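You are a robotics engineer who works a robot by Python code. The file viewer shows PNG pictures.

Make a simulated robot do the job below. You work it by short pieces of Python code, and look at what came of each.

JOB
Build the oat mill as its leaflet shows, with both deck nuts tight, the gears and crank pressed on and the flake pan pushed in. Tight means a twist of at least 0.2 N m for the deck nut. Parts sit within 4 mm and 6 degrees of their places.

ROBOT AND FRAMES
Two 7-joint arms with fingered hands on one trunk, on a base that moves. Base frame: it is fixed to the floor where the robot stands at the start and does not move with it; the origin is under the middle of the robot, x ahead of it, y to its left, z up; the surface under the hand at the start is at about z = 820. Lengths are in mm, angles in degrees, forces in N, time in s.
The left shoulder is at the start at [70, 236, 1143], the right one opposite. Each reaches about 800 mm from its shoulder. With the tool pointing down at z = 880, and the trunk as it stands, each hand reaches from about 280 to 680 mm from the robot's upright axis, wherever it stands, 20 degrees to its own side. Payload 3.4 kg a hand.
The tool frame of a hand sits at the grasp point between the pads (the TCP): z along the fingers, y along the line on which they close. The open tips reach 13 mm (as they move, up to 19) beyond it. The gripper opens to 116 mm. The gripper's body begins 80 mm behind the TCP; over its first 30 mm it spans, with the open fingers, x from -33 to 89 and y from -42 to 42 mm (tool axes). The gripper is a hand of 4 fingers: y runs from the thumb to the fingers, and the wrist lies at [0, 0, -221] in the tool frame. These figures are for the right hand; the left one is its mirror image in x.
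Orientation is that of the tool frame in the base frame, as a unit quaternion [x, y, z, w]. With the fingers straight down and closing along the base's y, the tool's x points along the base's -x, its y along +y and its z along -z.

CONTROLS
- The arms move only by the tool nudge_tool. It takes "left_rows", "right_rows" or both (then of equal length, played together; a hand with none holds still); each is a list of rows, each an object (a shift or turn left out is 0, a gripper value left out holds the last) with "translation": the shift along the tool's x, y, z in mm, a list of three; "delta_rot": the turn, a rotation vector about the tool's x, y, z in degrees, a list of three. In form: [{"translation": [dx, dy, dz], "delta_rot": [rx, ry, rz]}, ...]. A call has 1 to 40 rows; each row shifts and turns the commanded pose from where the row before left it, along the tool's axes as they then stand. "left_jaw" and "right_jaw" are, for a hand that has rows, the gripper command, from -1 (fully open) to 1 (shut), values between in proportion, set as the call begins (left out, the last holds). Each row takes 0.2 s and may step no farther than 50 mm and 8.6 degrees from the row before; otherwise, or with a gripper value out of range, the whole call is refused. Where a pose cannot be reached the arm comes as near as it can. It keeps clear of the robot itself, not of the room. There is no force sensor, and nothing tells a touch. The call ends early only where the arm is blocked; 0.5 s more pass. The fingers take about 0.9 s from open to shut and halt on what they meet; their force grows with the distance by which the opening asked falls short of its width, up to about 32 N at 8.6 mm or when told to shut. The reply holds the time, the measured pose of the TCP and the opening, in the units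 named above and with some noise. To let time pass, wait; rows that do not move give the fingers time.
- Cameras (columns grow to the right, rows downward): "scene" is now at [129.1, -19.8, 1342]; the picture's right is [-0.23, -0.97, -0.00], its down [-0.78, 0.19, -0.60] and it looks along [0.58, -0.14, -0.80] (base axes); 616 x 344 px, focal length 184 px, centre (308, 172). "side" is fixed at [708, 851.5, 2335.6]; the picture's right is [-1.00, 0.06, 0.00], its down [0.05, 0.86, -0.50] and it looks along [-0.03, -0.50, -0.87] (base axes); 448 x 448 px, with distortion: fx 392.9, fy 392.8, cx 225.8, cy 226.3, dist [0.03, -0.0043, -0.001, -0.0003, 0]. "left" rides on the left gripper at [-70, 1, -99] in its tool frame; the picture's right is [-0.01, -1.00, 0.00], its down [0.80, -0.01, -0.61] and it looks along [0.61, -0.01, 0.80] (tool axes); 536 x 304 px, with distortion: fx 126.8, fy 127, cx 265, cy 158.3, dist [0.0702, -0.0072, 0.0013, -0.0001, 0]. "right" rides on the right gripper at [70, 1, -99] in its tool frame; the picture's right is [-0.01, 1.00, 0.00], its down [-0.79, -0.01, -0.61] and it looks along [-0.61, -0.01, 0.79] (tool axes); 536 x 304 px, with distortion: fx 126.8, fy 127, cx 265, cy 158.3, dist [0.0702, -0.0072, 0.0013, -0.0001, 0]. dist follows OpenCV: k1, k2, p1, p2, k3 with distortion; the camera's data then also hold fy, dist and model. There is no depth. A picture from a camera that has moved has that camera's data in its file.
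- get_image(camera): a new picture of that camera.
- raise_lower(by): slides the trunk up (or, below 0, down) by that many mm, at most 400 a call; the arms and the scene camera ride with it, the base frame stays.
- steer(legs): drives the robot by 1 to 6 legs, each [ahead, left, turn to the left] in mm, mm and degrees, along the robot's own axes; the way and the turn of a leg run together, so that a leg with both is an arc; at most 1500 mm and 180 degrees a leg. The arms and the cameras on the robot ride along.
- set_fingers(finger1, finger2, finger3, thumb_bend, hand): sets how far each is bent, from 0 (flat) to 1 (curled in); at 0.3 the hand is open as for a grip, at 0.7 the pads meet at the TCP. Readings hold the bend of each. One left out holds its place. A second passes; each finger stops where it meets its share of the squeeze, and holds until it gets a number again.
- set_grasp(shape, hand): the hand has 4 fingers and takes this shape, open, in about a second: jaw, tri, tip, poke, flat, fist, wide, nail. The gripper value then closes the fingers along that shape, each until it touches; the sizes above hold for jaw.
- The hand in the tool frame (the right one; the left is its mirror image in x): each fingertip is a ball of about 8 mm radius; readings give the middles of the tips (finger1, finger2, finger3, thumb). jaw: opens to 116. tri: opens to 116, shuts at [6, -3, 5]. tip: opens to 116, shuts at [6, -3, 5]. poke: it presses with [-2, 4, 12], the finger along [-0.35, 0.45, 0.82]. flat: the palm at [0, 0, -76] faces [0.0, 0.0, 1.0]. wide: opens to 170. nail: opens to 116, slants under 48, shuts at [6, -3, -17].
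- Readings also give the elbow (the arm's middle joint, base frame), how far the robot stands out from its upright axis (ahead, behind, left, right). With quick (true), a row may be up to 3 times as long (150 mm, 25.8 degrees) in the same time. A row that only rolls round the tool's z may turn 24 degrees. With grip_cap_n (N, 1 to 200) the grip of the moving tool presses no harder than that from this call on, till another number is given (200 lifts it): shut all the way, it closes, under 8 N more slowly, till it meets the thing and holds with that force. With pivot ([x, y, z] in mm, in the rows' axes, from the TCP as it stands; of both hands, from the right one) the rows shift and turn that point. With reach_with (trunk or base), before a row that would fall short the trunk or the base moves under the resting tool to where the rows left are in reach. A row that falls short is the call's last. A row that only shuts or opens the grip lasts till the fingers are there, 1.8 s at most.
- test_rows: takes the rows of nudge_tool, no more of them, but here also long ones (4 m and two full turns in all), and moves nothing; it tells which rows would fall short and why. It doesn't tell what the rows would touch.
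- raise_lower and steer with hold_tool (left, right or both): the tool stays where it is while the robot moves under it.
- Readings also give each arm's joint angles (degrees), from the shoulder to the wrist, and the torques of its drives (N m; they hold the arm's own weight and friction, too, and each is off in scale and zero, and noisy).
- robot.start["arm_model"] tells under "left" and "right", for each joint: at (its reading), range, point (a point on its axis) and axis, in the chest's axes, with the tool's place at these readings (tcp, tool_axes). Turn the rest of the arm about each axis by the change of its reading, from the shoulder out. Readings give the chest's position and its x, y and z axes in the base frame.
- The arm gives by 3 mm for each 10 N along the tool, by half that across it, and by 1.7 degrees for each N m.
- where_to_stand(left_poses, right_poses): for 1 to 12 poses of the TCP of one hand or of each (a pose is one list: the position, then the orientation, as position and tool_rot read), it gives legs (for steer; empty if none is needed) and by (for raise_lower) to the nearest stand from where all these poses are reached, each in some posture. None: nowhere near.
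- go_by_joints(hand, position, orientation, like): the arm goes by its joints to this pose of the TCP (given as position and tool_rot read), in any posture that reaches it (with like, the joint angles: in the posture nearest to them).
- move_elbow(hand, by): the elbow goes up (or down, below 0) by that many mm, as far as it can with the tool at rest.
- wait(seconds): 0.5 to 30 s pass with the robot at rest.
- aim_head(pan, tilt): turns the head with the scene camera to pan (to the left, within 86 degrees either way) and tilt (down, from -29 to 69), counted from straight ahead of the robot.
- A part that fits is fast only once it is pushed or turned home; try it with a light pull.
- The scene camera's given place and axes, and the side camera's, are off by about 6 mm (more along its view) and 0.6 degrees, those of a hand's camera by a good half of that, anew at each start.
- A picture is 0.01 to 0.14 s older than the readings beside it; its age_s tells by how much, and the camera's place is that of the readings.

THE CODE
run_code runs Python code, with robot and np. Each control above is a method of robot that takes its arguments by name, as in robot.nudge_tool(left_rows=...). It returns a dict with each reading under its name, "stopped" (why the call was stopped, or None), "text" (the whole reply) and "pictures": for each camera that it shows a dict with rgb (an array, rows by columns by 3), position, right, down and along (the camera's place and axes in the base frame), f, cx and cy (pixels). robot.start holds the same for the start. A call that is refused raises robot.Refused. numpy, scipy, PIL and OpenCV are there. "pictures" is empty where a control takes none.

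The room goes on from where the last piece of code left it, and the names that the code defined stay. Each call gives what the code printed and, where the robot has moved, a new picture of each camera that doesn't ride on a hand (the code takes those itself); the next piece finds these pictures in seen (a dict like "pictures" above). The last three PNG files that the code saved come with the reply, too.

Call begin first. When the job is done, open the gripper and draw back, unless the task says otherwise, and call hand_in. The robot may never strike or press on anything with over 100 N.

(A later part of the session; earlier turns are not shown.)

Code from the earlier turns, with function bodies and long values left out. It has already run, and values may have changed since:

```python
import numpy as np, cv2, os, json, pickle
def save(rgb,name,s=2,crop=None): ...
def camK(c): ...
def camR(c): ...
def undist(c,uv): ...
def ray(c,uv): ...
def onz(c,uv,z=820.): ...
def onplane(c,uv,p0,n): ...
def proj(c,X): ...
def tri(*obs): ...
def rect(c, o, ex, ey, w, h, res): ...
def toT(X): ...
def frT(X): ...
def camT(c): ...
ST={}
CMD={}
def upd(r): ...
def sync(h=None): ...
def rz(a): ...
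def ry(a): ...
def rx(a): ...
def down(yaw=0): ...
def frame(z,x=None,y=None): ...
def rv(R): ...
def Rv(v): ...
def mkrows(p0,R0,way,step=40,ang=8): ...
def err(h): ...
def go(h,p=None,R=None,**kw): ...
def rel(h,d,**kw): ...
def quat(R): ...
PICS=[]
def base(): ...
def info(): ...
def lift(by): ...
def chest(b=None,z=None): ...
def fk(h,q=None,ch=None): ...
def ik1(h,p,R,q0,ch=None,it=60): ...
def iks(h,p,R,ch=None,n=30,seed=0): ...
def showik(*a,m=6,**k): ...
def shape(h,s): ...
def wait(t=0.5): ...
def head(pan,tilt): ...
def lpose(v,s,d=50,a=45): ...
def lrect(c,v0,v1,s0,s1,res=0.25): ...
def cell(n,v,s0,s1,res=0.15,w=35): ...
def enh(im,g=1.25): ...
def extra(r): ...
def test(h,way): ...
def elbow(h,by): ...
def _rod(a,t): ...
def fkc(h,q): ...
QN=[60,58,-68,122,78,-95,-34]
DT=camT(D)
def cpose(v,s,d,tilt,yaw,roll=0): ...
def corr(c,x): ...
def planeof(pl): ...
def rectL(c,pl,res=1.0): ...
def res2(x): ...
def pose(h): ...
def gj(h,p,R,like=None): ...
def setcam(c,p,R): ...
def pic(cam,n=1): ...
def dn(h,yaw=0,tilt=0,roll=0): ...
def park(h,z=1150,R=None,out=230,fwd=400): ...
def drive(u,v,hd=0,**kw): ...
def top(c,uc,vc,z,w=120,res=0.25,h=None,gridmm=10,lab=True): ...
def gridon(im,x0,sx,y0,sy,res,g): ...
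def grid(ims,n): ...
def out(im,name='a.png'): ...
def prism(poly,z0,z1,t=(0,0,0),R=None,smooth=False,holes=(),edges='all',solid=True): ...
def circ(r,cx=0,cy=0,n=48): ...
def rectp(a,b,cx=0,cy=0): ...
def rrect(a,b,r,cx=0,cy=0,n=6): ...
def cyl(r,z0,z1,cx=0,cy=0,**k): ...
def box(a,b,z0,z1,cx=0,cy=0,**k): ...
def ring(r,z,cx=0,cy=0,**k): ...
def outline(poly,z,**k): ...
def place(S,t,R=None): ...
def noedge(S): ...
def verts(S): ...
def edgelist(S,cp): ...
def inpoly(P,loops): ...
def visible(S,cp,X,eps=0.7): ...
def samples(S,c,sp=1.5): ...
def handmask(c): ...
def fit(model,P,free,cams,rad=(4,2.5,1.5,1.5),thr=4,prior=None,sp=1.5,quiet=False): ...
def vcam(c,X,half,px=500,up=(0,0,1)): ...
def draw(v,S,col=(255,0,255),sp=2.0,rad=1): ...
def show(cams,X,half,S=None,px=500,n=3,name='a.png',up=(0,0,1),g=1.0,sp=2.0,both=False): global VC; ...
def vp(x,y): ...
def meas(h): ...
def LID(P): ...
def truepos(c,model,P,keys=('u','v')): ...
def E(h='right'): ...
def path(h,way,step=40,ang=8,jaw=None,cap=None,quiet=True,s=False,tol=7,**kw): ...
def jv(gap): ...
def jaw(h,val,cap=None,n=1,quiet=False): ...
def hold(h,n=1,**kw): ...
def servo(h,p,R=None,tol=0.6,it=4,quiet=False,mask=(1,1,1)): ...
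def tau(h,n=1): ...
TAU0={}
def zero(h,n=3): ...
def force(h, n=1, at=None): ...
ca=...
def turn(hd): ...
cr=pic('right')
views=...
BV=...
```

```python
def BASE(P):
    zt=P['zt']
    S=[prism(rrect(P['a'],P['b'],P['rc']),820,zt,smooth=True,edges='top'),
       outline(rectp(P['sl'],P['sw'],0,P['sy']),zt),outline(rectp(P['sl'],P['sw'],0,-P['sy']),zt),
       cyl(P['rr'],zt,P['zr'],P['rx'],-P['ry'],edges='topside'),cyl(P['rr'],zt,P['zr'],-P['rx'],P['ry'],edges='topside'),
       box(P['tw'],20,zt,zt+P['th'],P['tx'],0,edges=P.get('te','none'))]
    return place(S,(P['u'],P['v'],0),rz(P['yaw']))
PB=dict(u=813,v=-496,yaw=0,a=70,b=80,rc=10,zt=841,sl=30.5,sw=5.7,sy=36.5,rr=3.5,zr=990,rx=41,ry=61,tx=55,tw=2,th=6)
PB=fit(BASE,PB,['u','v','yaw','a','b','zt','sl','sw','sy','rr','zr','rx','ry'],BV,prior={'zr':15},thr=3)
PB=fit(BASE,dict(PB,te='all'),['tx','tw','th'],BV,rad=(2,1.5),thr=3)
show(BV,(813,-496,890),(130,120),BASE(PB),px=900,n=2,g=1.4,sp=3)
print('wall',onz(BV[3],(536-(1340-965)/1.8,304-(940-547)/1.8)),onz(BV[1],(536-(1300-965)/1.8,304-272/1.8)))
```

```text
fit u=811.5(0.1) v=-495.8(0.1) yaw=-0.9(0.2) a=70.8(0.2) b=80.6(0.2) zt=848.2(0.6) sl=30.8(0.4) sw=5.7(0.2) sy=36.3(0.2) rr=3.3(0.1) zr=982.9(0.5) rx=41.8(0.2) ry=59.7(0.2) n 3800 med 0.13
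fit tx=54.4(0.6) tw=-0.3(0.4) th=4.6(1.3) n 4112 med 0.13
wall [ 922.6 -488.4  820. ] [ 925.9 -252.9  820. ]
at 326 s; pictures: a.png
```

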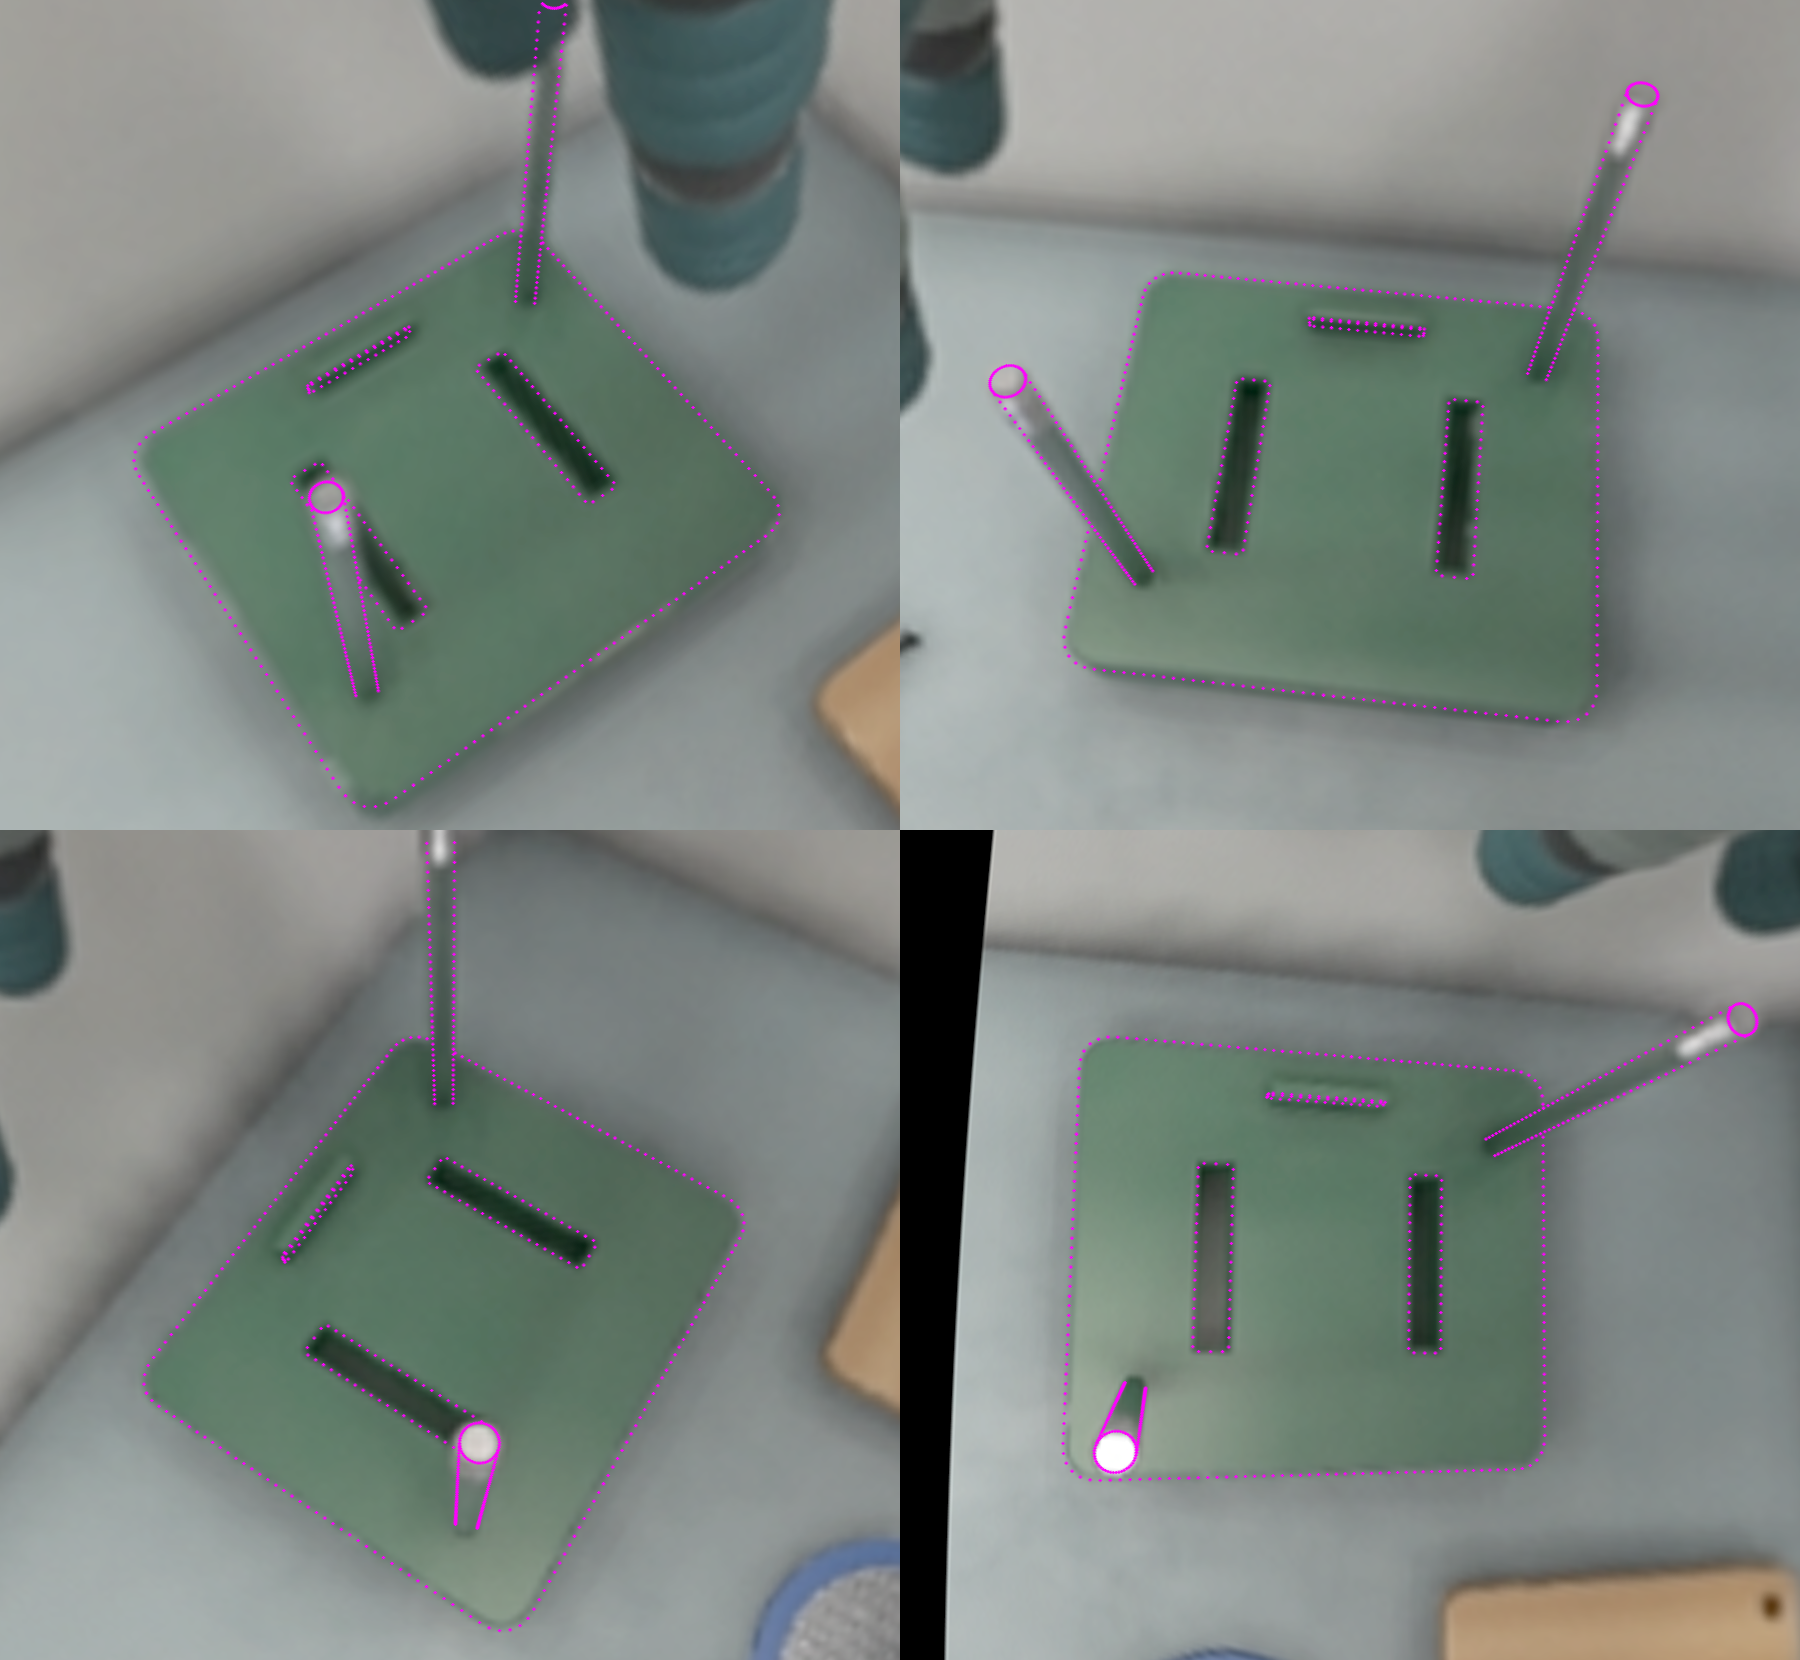

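```python
shape('right','wide');print(ST['right_finger_gap'],ST['right_fingertips'])
ims=[]
for j in(-0.85,-0.65,-0.5):
    jaw('right',j,cap=200);ims.append(pic('right')['rgb'][::-1,::-1])
jaw('right',-0.85)
save(np.vstack(ims),'a.png',1.5)
```

```text
170.0 [[19.2, 94.1, -12.2], [-19.2, 94.2, -12.4], [-19.0, -94.4, -12.7], [18.6, -93.8, -13.3]]
right jaw -0.85 gap 155.5 tips [[18.2, 85.9, -7.1], [-19.1, 88.1, -8.1], [-18.2, -88.3, -7.7], [19.1, -85.2, -6.5]]
right jaw -0.65 gap 142.0 tips [[19.2, 78.0, -3.3], [-18.9, 77.3, -3.5], [-18.7, -76.9, -3.6], [18.9, -77.0, -2.8]]
right jaw -0.5 gap 125.6 tips [[19.6, 70.9, 1.2], [-18.4, 70.8, 1.6], [-19.0, -71.6, 1.5], [18.6, -71.7, 2.1]]
right jaw -0.85 gap 156.3 tips [[19.0, 87.0, -7.9], [-19.0, 87.4, -7.4], [-19.2, -87.2, -7.8], [18.5, -86.7, -7.1]]
at 331 s; pictures: scene, side, a.png
```

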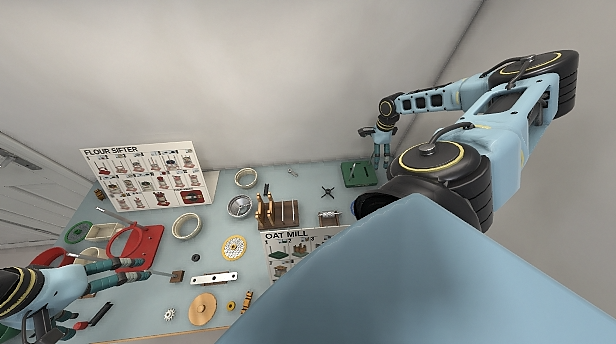

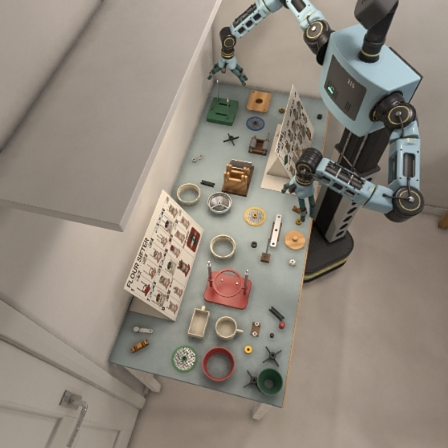

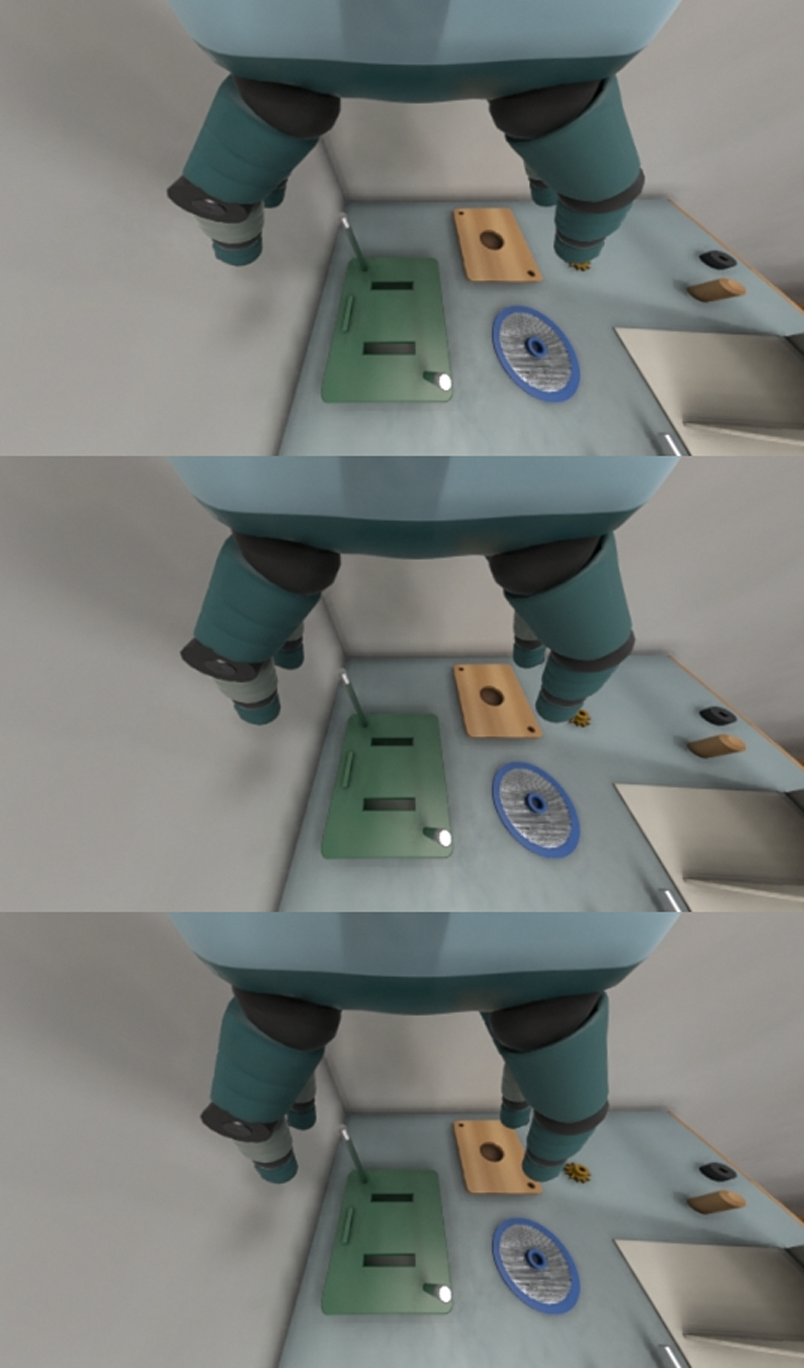

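```python
rel('right',(0,0,60));lift(-55);wait();sync();info()
R=dn('right',-90+PB['yaw']);g=np.array([PB['u'],PB['v'],833.5])
if test('right',[(g+[0,0,190],R),(g+[0,0,60],R),(g,R)]):
    go('right',g+[0,0,190],R,step=25);servo('right',g+[0,0,190],R,tol=1.5)
    c=pic('right',2);P=fit(BASE,dict(PB,te='none'),['u','v','yaw'],[c],thr=3)
    if np.hypot(P['u']-PB['u'],P['v']-PB['v'])<4:
        go('right',CMD['right'][0]+[0,0,-140],step=15);servo('right',g+[0,0,45],R,tol=1.0);zero('right')
        c=pic('right',2);P=fit(BASE,dict(PB,te='none'),['u','v','yaw','zt'],[c],thr=3)
        print(toT(ST['right_elbow']),ST['right_joint angles'])
        im=draw(c,BASE(P),rad=0);save(c['rgb'][::-1,::-1],'a.png',3)
```

```text
base [ 199.2 -216.2   39.6] chest z 1366.1 travel [-871.0, 69.0] t 333.9
left [ 360.8  215.4 1116. ] z [0.002, 0.005, -1.0] x [0.772, 0.636, 0.005] elbow [  63.5  275.5 1290.9] q [56.0, 60.6, -58.0, 122.3, 77.0, -99.7, -34.2] gap 115.6 jaw
right [ 787.4 -510.  1038. ] z [-0.003, 0.002, -1.0] x [-0.001, 1.0, 0.002] elbow [ 533.2 -594.1 1403. ] q [57.4, 109.5, -87.5, 95.8, 98.7, -60.9, 23.8] gap 156.3 wide
every row is in reach
servo right [ 811.1 -496.2 1022.1] e [0.3 0.4 1.4] [-0.1  0.1 -0. ] n 2
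fit u=812.5(0.2) v=-496.5(0.1) yaw=-0.7(0.1) n 1014 med 0.16
servo right [ 810.4 -495.1  879.1] e [ 1.  -0.7 -0.6] [-0.  -0.  -0.1] n 4
fit u=812.3(0.1) v=-496.9(0.0) yaw=-0.9(0.1) zt=848.2(0.2) n 731 med 0.22
[ 604.5 -535.1 1321.6] [45.4, 83.6, -96.5, 69.6, 107.4, -41.2, 18.8]
at 343 s; pictures: scene, side, a.png
```

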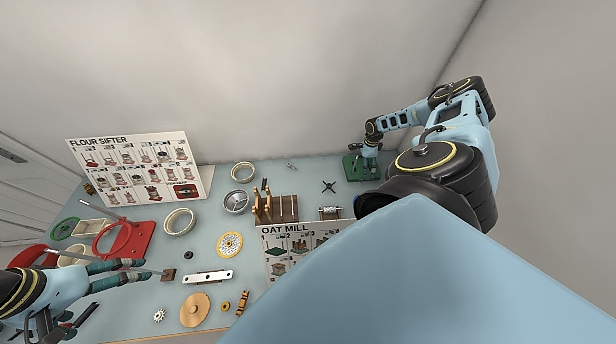

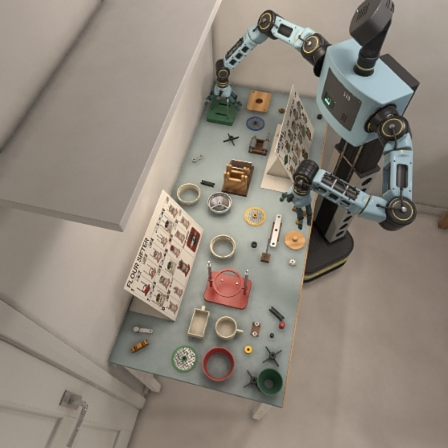

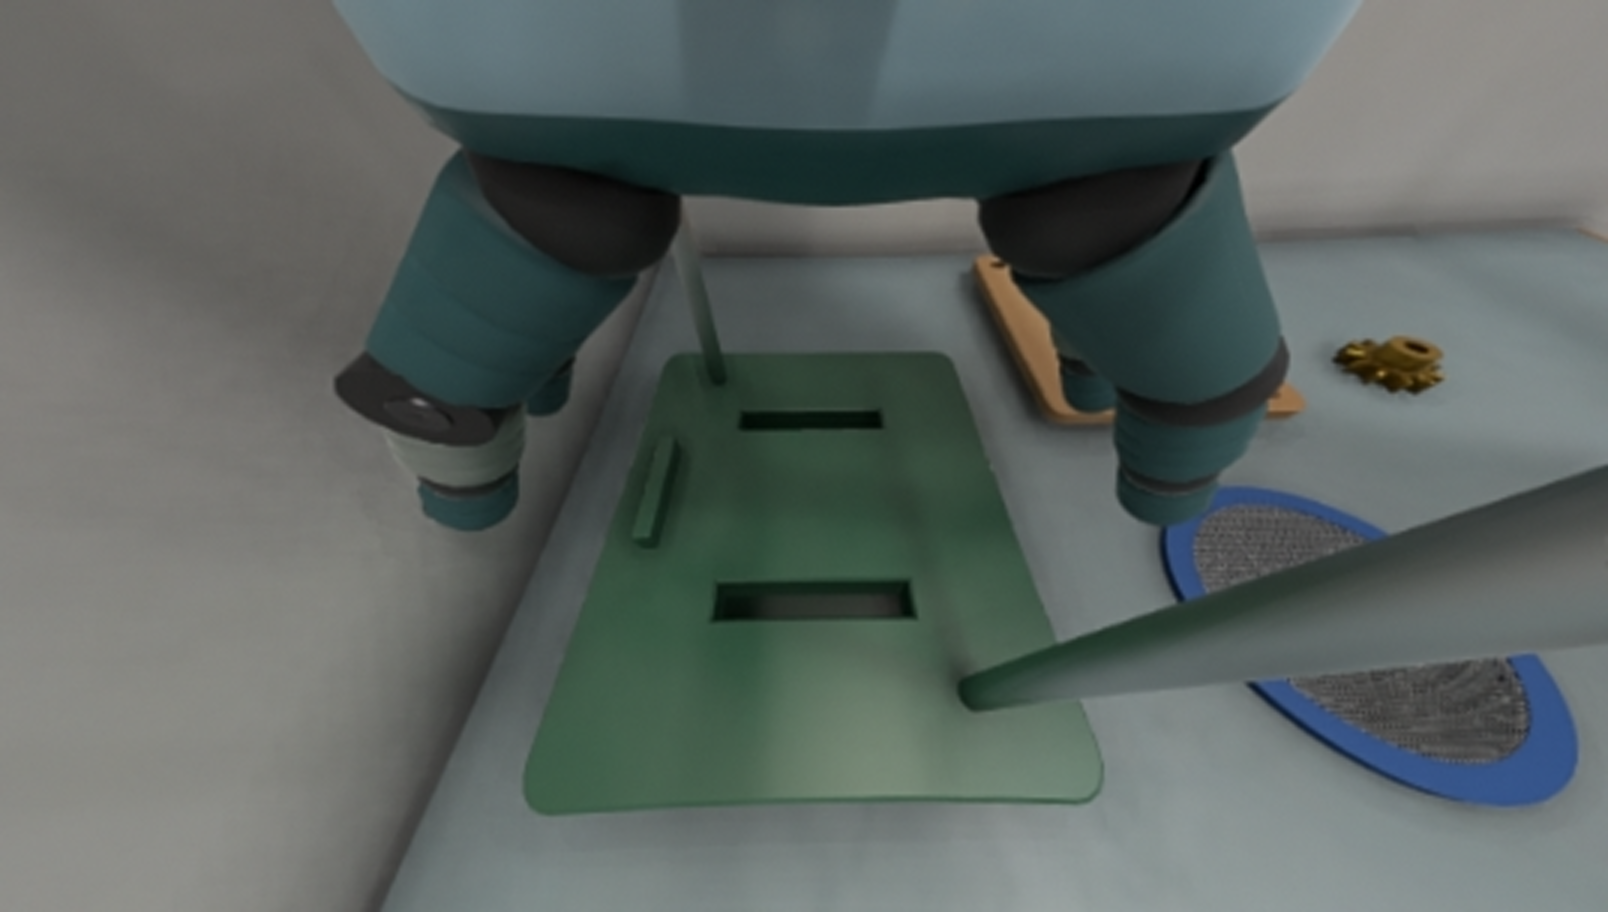

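```python
g=np.array([812.0,-496.5,833.5])
for z in (862,850,842,g[2]):
    m=meas('right');rel('right',np.r_[(g-m[0])[:2]*0.7,z-m[0][2]],step=6);print(meas('right')[0],force('right'))
servo('right',g,R,tol=1);zero('right')
jaw('right',-0.62,cap=200,n=2);jaw('right',1,n=4);print('F',force('right',2))
ca=pic('right',2);Pg=fit(BASE,dict(PB,te='none'),['u','v','yaw','zt'],[ca],thr=3);print(ca['tcp'][0])
for i in range(5):
    rel('right',(0,0,3),step=1.5);c=pic('right');F=force('right');print(c['tcp'][0],F,ST['right_finger_gap']);fit(BASE,dict(Pg),['u','v','yaw','zt'],[c],thr=3,rad=(5,3,1.5))
    if F[2]<-30: break
save(np.vstack([ca['rgb'][::-1,::-1],c['rgb'][::-1,::-1]]),'a.png',2)
```

```text
[ 811.3 -497.7  862.5] [-0.4  0.4  1.8]
[ 812.9 -496.   850.5] [-0.8  0.8  2.2]
[ 810.3 -496.5  841.4] [-0.6  0.7  2. ]
[ 812.6 -496.6  833.8] [-0.6  1.1  1.7]
servo right [ 812.6 -496.6  833.8] e [-0.6  0.1 -0.3] [-0.  -0.1 -0.1] n 0
right jaw -0.62 gap 150.0 tips [[19.0, 81.3, -5.4], [-20.3, 82.1, -5.5], [-18.6, -82.3, -4.9], [18.4, -80.9, -5.0]]
right jaw 1 gap 150.1 tips [[19.0, 81.3, -5.4], [-20.3, 82.1, -5.5], [-18.6, -82.3, -4.9], [18.4, -80.9, -5.0]]
F [-0.1 -0.5  3.3]
fit u=812.8(0.1) v=-497.6(0.0) yaw=-0.6(0.0) zt=848.6(0.1) n 522 med 0.32
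[ 812.2 -496.5  835.4]
[ 812.3 -496.   835.9] [-0.3  1.  -1.2] 149.0
fit u=812.7(0.1) v=-496.8(0.0) yaw=-0.6(0.0) zt=848.0(0.1) n 544 med 0.29
[ 811.8 -496.7  839. ] [-0.5  0.5 -2.5] 144.2
fit u=812.3(0.1) v=-497.2(0.0) yaw=-0.6(0.0) zt=849.1(0.1) n 568 med 0.3
[ 811.8 -498.1  842.6] [-0.6 -0.7 -1.5] 142.1
fit u=812.3(0.1) v=-497.9(0.0) yaw=-0.6(0.1) zt=848.5(0.1) n 583 med 0.29
[ 812.2 -497.2  844.2] [-1.8 -0.8 -3.5] 140.3
fit u=812.4(0.1) v=-497.1(0.0) yaw=-0.6(0.1) zt=848.7(0.1) n 595 med 0.31
[ 811.8 -497.2  847.7] [-3.  -0.6 -3.2] 139.8
fit u=811.7(0.1) v=-497.2(0.0) yaw=-0.6(0.1) zt=848.6(0.1) n 601 med 0.3
at 355 s; pictures: scene, side, a.png
```

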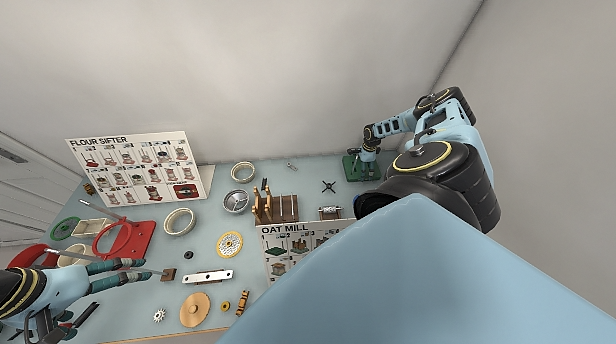

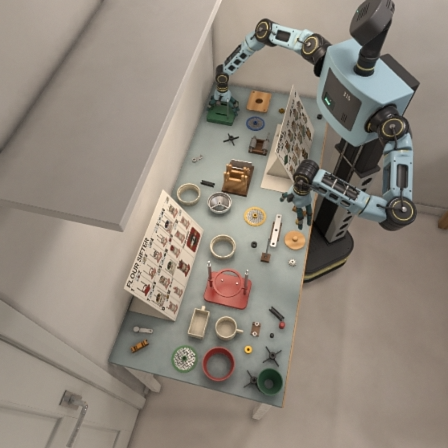

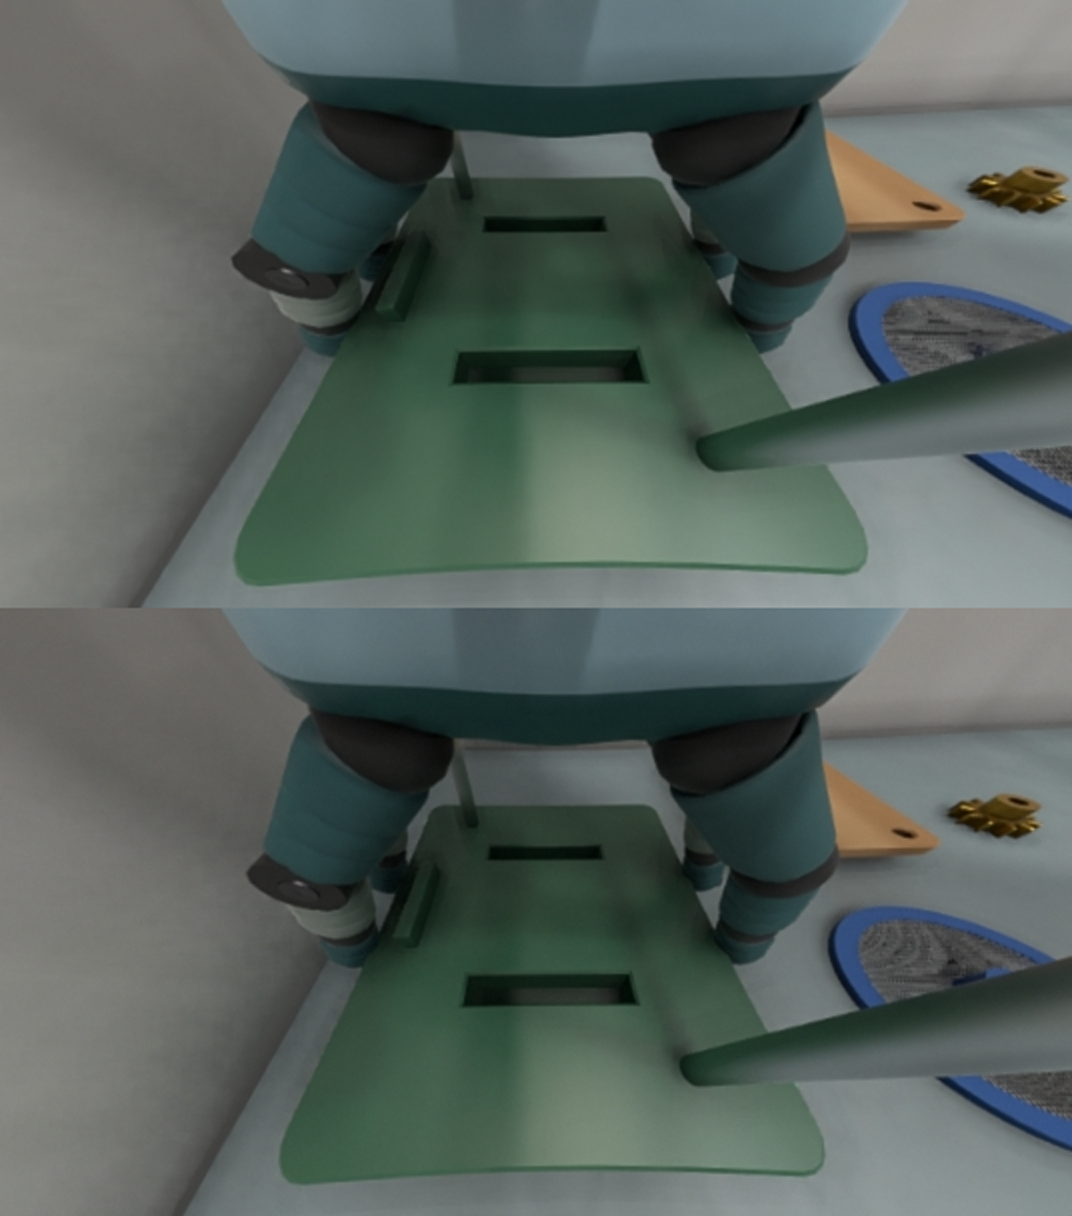

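```python
jaw('right',-0.88,n=2)
go('right',CMD['right'][0]+[0,0,-14],step=5);servo('right',[812,-496.5,834],R,tol=1.2);zero('right')
for i in range(9):
    rel('right',(-2,0,0),step=2,tol=12);c=pic('right');F=force('right');P=fit(BASE,dict(Pg),['u','v','yaw'],[c],thr=3,rad=(5,3,1.5),quiet=True);Pg=P
    print(CMD['right'][0][0].round(1),c['tcp'][0],F,'base %.1f %.1f %.1f'%(P['u'],P['v'],P['yaw']),np.array(ST['right_fingertips'])[:,1])
    if F[0]>22: break
```

```text
right jaw -0.88 gap 160.2 tips [[18.6, 87.8, -9.7], [-19.8, 88.4, -8.9], [-18.2, -86.8, -8.1], [18.9, -88.8, -9.7]]
servo right [ 812.7 -495.8  834.1] e [-0.7 -0.7 -0.1] [ 0.  -0.1 -0.1] n 1
808.4 [ 810.4 -495.9  832.9] [0.2 0.  0.4] base 812.4 -496.3 -0.6 [ 87.8  88.4 -86.8 -88.8]
806.4 [ 808.9 -497.   833.5] [ 0.1 -0.1  0.7] base 812.9 -497.3 -1.1 [ 87.8  88.4 -86.8 -88.8]
804.4 [ 807.8 -495.9  833.8] [0.7 0.2 0.8] base 812.8 -496.7 -0.6 [ 87.8  88.4 -86.8 -88.8]
802.4 [ 805.6 -496.5  833.6] [3.4 0.2 2.2] base 811.8 -497.4 -0.6 [ 89.   89.1 -86.8 -88.8]
800.4 [ 804.5 -495.7  834. ] [ 6.  -0.5  0.9] base 812.2 -496.8 -0.7 [ 88.8  89.9 -86.8 -88.8]
798.4 [ 804.1 -495.4  834.1] [ 9.5 -1.2  2. ] base 812.3 -496.8 -0.6 [ 88.8  89.  -86.8 -88.8]
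796.4 [ 803.9 -495.4  833.8] [11.5 -1.4  3.8] base 812.5 -497.2 -0.6 [ 88.8  90.1 -86.8 -88.8]
794.4 [ 802.5 -495.4  833.8] [13.4 -1.4  3.1] base 812.2 -497.1 -0.6 [ 90.   90.3 -86.8 -88.8]
792.4 [ 803.6 -495.4  834.4] [17.3 -1.4  4.9] base 813.1 -497.4 -0.6 [ 89.1  90.2 -86.8 -88.8]
at 364 s; pictures: scene, side
```

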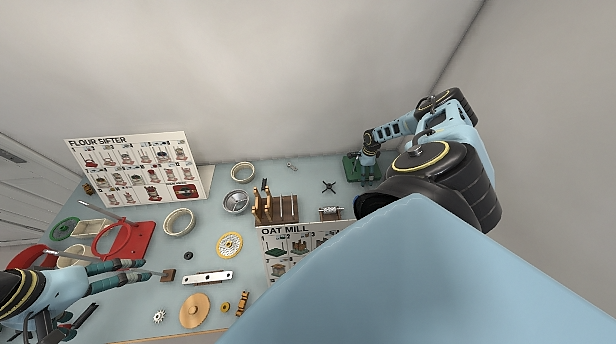

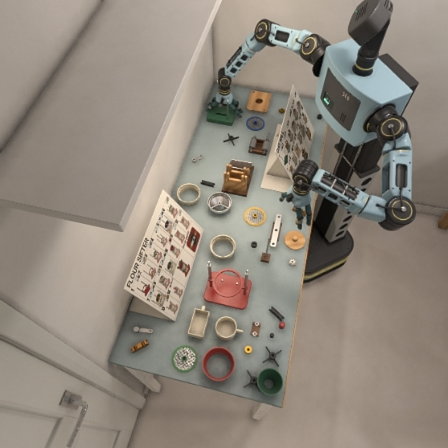

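```python
for i in range(8):
    rel('right',(-2,0,0),step=2,tol=30);c=pic('right');F=force('right');P=fit(BASE,dict(Pg),['u','v','yaw'],[c],thr=3,rad=(5,3,1.5),quiet=True);Pg=P
    print(CMD['right'][0][0].round(1),c['tcp'][0],F,'base %.1f %.1f %.1f'%(P['u'],P['v'],P['yaw']),np.array(ST['right_fingertips'])[:,1],err('right')[1])
    if F[0]>29 or P['u']<806: break
go('right',[min(P['u'],812)-2,CMD['right'][0][1],CMD['right'][0][2]],step=4,tol=30);print(force('right'),meas('right')[0])
```

```text
790.4 [ 801.8 -495.6  836.4] [19.7 -0.9  5. ] base 811.3 -497.5 -0.5 [ 89.1  89.1 -86.8 -88.8] [ 0.1 -0.6  0.2]
788.4 [ 798.9 -495.   835.2] [22.3 -1.   5.6] base 810.0 -497.0 -0.6 [ 89.1  88.3 -86.8 -88.8] [ 0.1 -0.8  0. ]
786.4 [ 798.9 -494.5  835.1] [24.1 -0.6  6.9] base 809.4 -496.5 -0.7 [ 88.4  88.3 -86.8 -88.8] [-0.  -0.9  0. ]
784.4 [ 797.2 -495.6  836.4] [22.9 -0.2  7.6] base 807.1 -497.3 -0.6 [ 88.4  88.3 -86.8 -88.8] [ 0.  -1.1  0. ]
782.4 [ 792.9 -495.5  835.7] [22.7 -0.4  7.3] base 803.7 -497.3 -0.6 [ 88.6  88.9 -86.8 -88.8] [ 0.  -1.1  0.1]
[-0.1  0.   1.4] [ 804.6 -495.3  834.1]
at 369 s; pictures: scene, side
```

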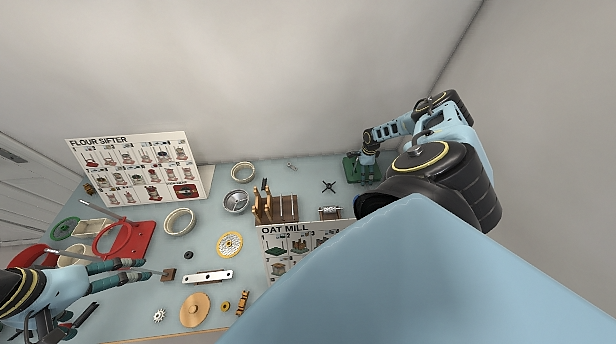

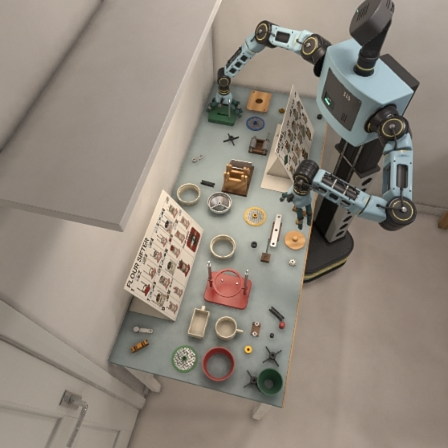

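```python
go('right',[804,-496,900],step=15);go('right',[804,-496,1030],step=25);shape('right','jaw')
MV=[]
for p,Rr in [([680,-560,1040],dn('right',-90)),([640,-600,1000],dn('right',-150)),([640,-400,1040],dn('right',-30))]:
    if test('right',[(np.array(p,float),Rr)]):
        go('right',p,Rr);wait();MV.append(pic('right',2));print(toT(ST['right_elbow']),ST['right_joint angles'])
out(top(MV[0],600,-510,820,460,0.6,680,20),'a.png');out(top(MV[1],600,-510,820,460,0.6,680,20),'b.png');out(top(MV[2],700,-330,820,700,0.6,460,20),'c.png')
```

```text
every row is in reach
[ 450.1 -610.3 1450.4] [54.6, 130.0, -96.2, 114.5, 98.8, -50.4, 20.0]
every row is in reach
[ 444.6 -607.  1453.8] [51.4, 130.7, -107.2, 111.8, 101.2, -37.9, 71.2]
every row is in reach
[ 499.2 -596.8 1442. ] [47.4, 120.1, -84.0, 138.0, 78.7, -53.9, 2.6]
at 383 s; pictures: scene, side, a.png, b.png, c.png
```

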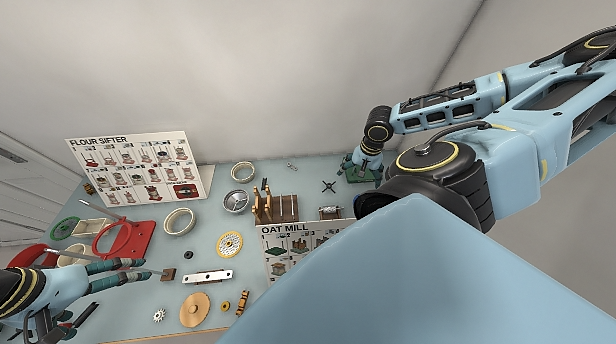

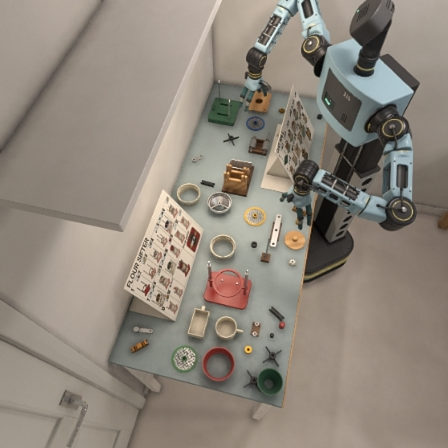

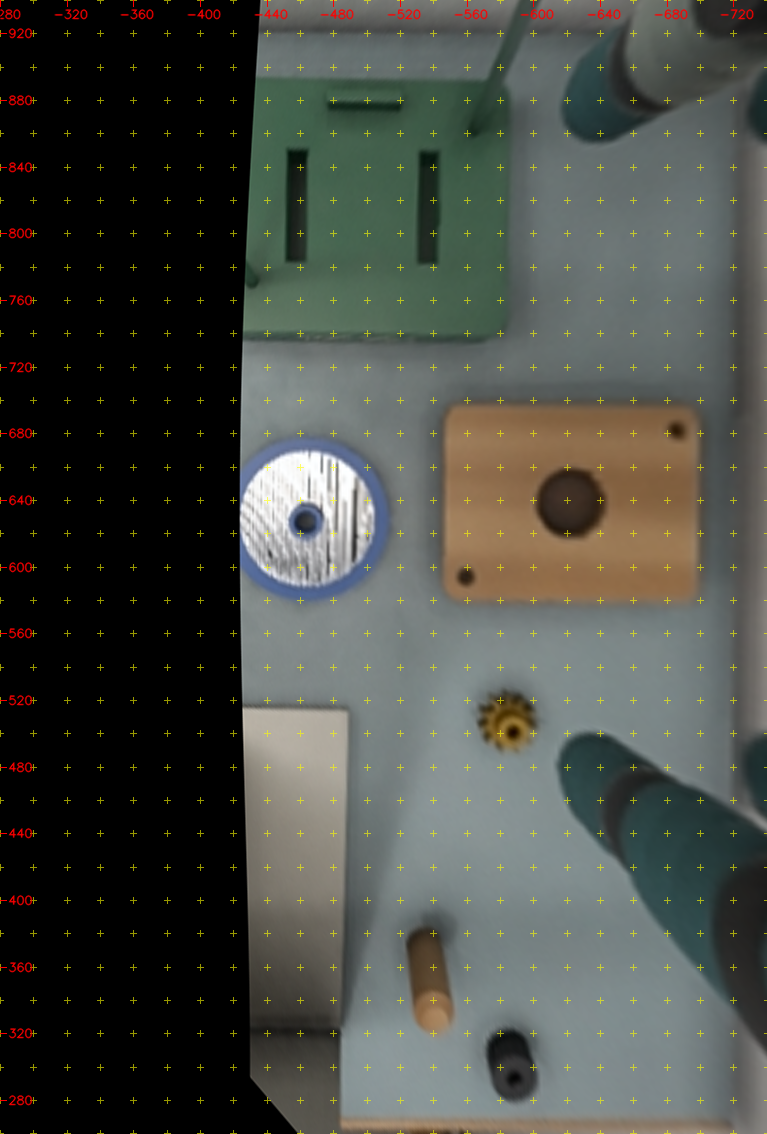

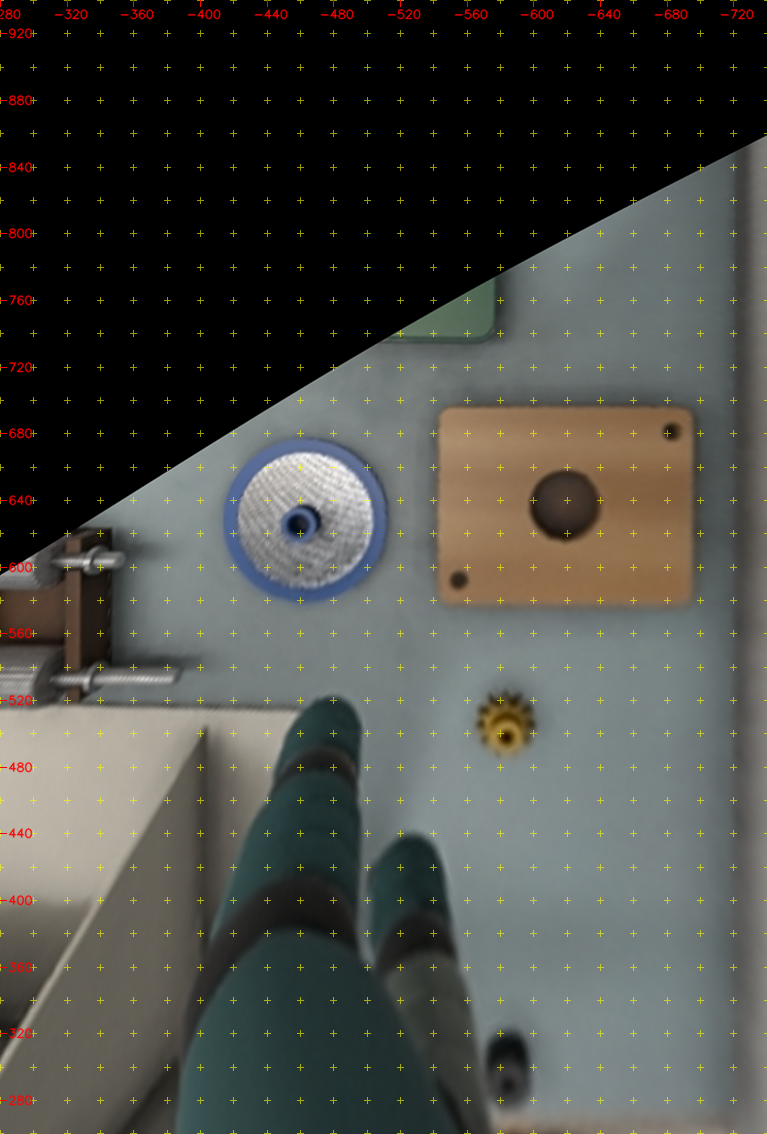

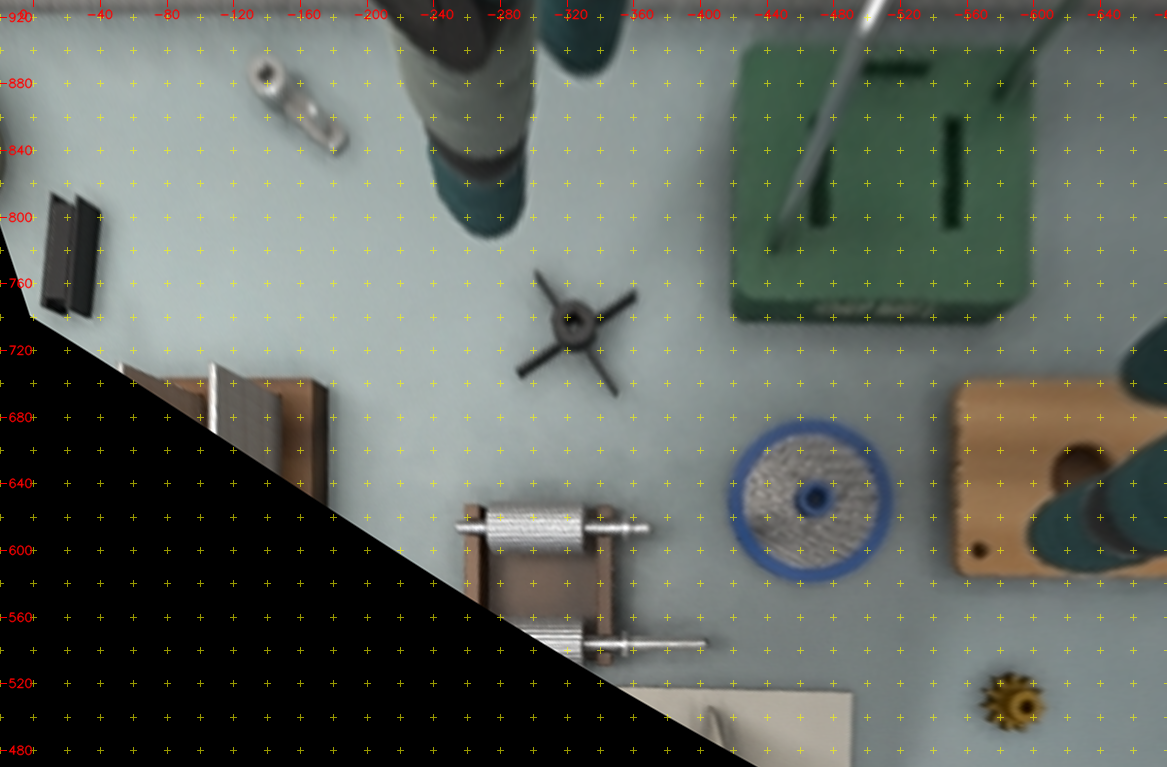

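```python
path('right',[([700,-450,1060],dn('right',-60)),([804,-497,1060],dn('right',-90)),([804,-497,1025],None)])
c=pic('right',2);PB=dict(PB,te='none');PB=fit(BASE,dict(PB,u=804),['u','v','yaw'],[c],thr=3)
go('right',[PB['u'],PB['v'],888],step=15);servo('right',[PB['u'],PB['v'],885],dn('right',-90),tol=1.5);zero('right')
ctr=CMD['right'][0].copy();yaw=-90;P=dict(PB)
for d in (-15,-6,-4,-4,-4,-4,-4):
    yaw+=d;go('right',ctr,dn('right',yaw),ang=3,tol=10);c=pic('right');P=fit(BASE,P,['u','v','yaw'],[c],thr=3,rad=(6,4,2.5,1.5),quiet=True)
    dt=tau('right')-TAU0['right'];print(yaw,err('right'),'tau7 %.2f'%dt[6],'base %.1f %.1f %.1f'%(P['u'],P['v'],P['yaw']),np.array(ST['right_fingertips'])[:,1])
    if abs(dt[6])>3.5: break
save(c['rgb'][::-1,::-1],'a.png',2)
```

```text
fit u=805.0(0.2) v=-496.1(0.1) yaw=-0.7(0.1) n 1002 med 0.14
servo right [ 803.7 -496.5  885. ] e [ 1.4  0.4 -0. ] [0.3 0.2 0.1] n 1
-105 (array([ 2.8,  0.9, -0.6]), array([-0.3, -0. , -0.1])) tau7 0.00 base 804.5 -497.0 -1.0 [ 66.3  66.6 -66.3 -65.8]
-111 (array([1.9, 0.2, 1. ]), array([-0.3, -0.5,  0.3])) tau7 0.00 base 804.3 -497.2 -0.9 [ 66.3  66.6 -66.3 -65.8]
-115 (array([2.3, 0. , 0.9]), array([-0.2, -0.3,  0.1])) tau7 0.00 base 803.9 -496.7 -0.7 [ 66.3  66.6 -66.3 -65.8]
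-119 (array([ 2.8, -0.8, -0.1]), array([-0.2, -0.1, -0. ])) tau7 -0.06 base 804.2 -496.9 -0.7 [ 66.3  66.6 -66.3 -65.8]
-123 (array([1.3, 0.3, 0.7]), array([-0. , -0.3,  0.8])) tau7 0.28 base 804.2 -496.4 -0.7 [ 66.3  66.6 -66.3 -66.1]
-127 (array([2.2, 0. , 1.6]), array([-0.1, -0.3,  2. ])) tau7 1.10 base 803.6 -496.6 -1.6 [ 66.3  65.3 -66.3 -63. ]
-131 (array([ 2.4, -0.5,  1.4]), array([-0.5, -0.3,  3.1])) tau7 1.59 base 802.3 -496.2 -4.6 [ 66.3  63.  -66.3 -64.2]
at 396 s; pictures: scene, side, a.png
```

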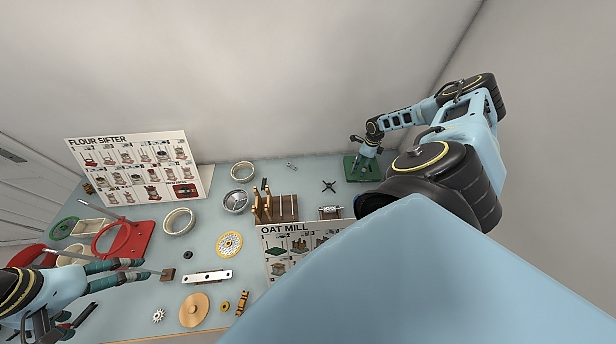

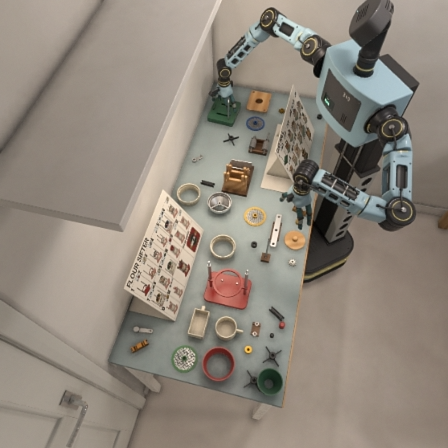

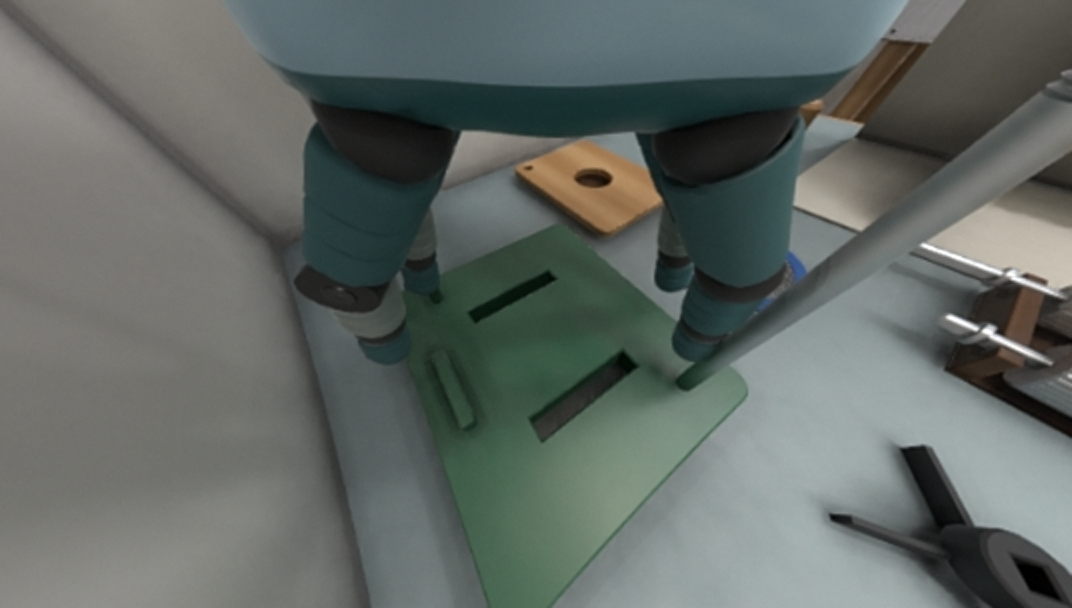

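```python
for i in range(16):
    d=max(-5,-72-P['yaw']);
    if d>-0.7: break
    yaw+=d;go('right',ctr,dn('right',yaw),ang=1.7,tol=10);c=pic('right');hy=np.degrees(np.arctan2(-c['tcp'][1][1,0],-c['tcp'][1][0,0]))
    P0_=P;P=fit(BASE,dict(P,yaw=P['yaw']+d),['u','v','yaw'],[c],thr=3,rad=(7,4,2.5,1.5),quiet=True)
    dt=tau('right')-TAU0['right'];print(round(yaw,1),round(hy,1),'tau7 %.2f'%dt[6],'base %.1f %.1f %.1f'%(P['u'],P['v'],P['yaw']),np.array(ST['right_fingertips'])[:,1],ST['right_joint angles'][6])
    if abs(dt[6])>3.5 or abs(P['yaw']-P0_['yaw']-d)>3 or P['u']>812 or P['u']<794: break
save(draw(c,BASE(P),rad=0)[::-1,::-1],'a.png',2)
```

```text
-136 -133.2 tau7 1.56 base 802.8 -495.0 -10.4 [ 66.3  63.  -66.3 -64.3] 65.8
-141 -138.4 tau7 1.41 base 802.6 -494.5 -16.1 [ 66.3  63.  -66.3 -65.1] 70.8
-146 -143.9 tau7 1.04 base 803.8 -493.5 -21.8 [ 66.3  67.8 -66.3 -79.3] 75.5
-151 -149.3 tau7 0.98 base 805.2 -497.2 -26.9 [ 66.3  72.8 -66.3 -64.3] 79.6
-156 -153.4 tau7 1.53 base 804.7 -497.3 -30.2 [ 66.3  67.8 -66.3 -64.8] 85.2
-161 -158.2 tau7 1.50 base 804.4 -496.9 -34.9 [ 66.3  65.  -66.3 -66.8] 90.5
-166 -163.3 tau7 1.45 base 805.1 -495.6 -40.5 [ 66.3  65.  -66.3 -66.8] 95.8
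-171 -168.4 tau7 1.58 base 805.3 -495.0 -45.6 [ 66.3  63.5 -66.3 -66.8] 100.8
-176 -173.2 tau7 1.50 base 804.2 -496.3 -50.8 [ 66.3  64.5 -66.3 -66.8] 105.5
-181 -178.2 tau7 1.57 base 805.3 -496.6 -55.9 [ 66.3  64.5 -66.3 -66.8] 110.6
-186 176.4 tau7 1.44 base 804.5 -497.3 -61.0 [ 66.3  64.5 -66.3 -65.7] 115.4
-191 172.0 tau7 1.73 base 804.1 -498.2 -65.6 [ 66.3  64.5 -66.3 -64.5] 120.3
-196 166.0 tau7 1.25 base 802.8 -499.4 -71.5 [ 66.3  68.1 -66.3 -69.2] 126.3
at 413 s; pictures: scene, side, a.png
```

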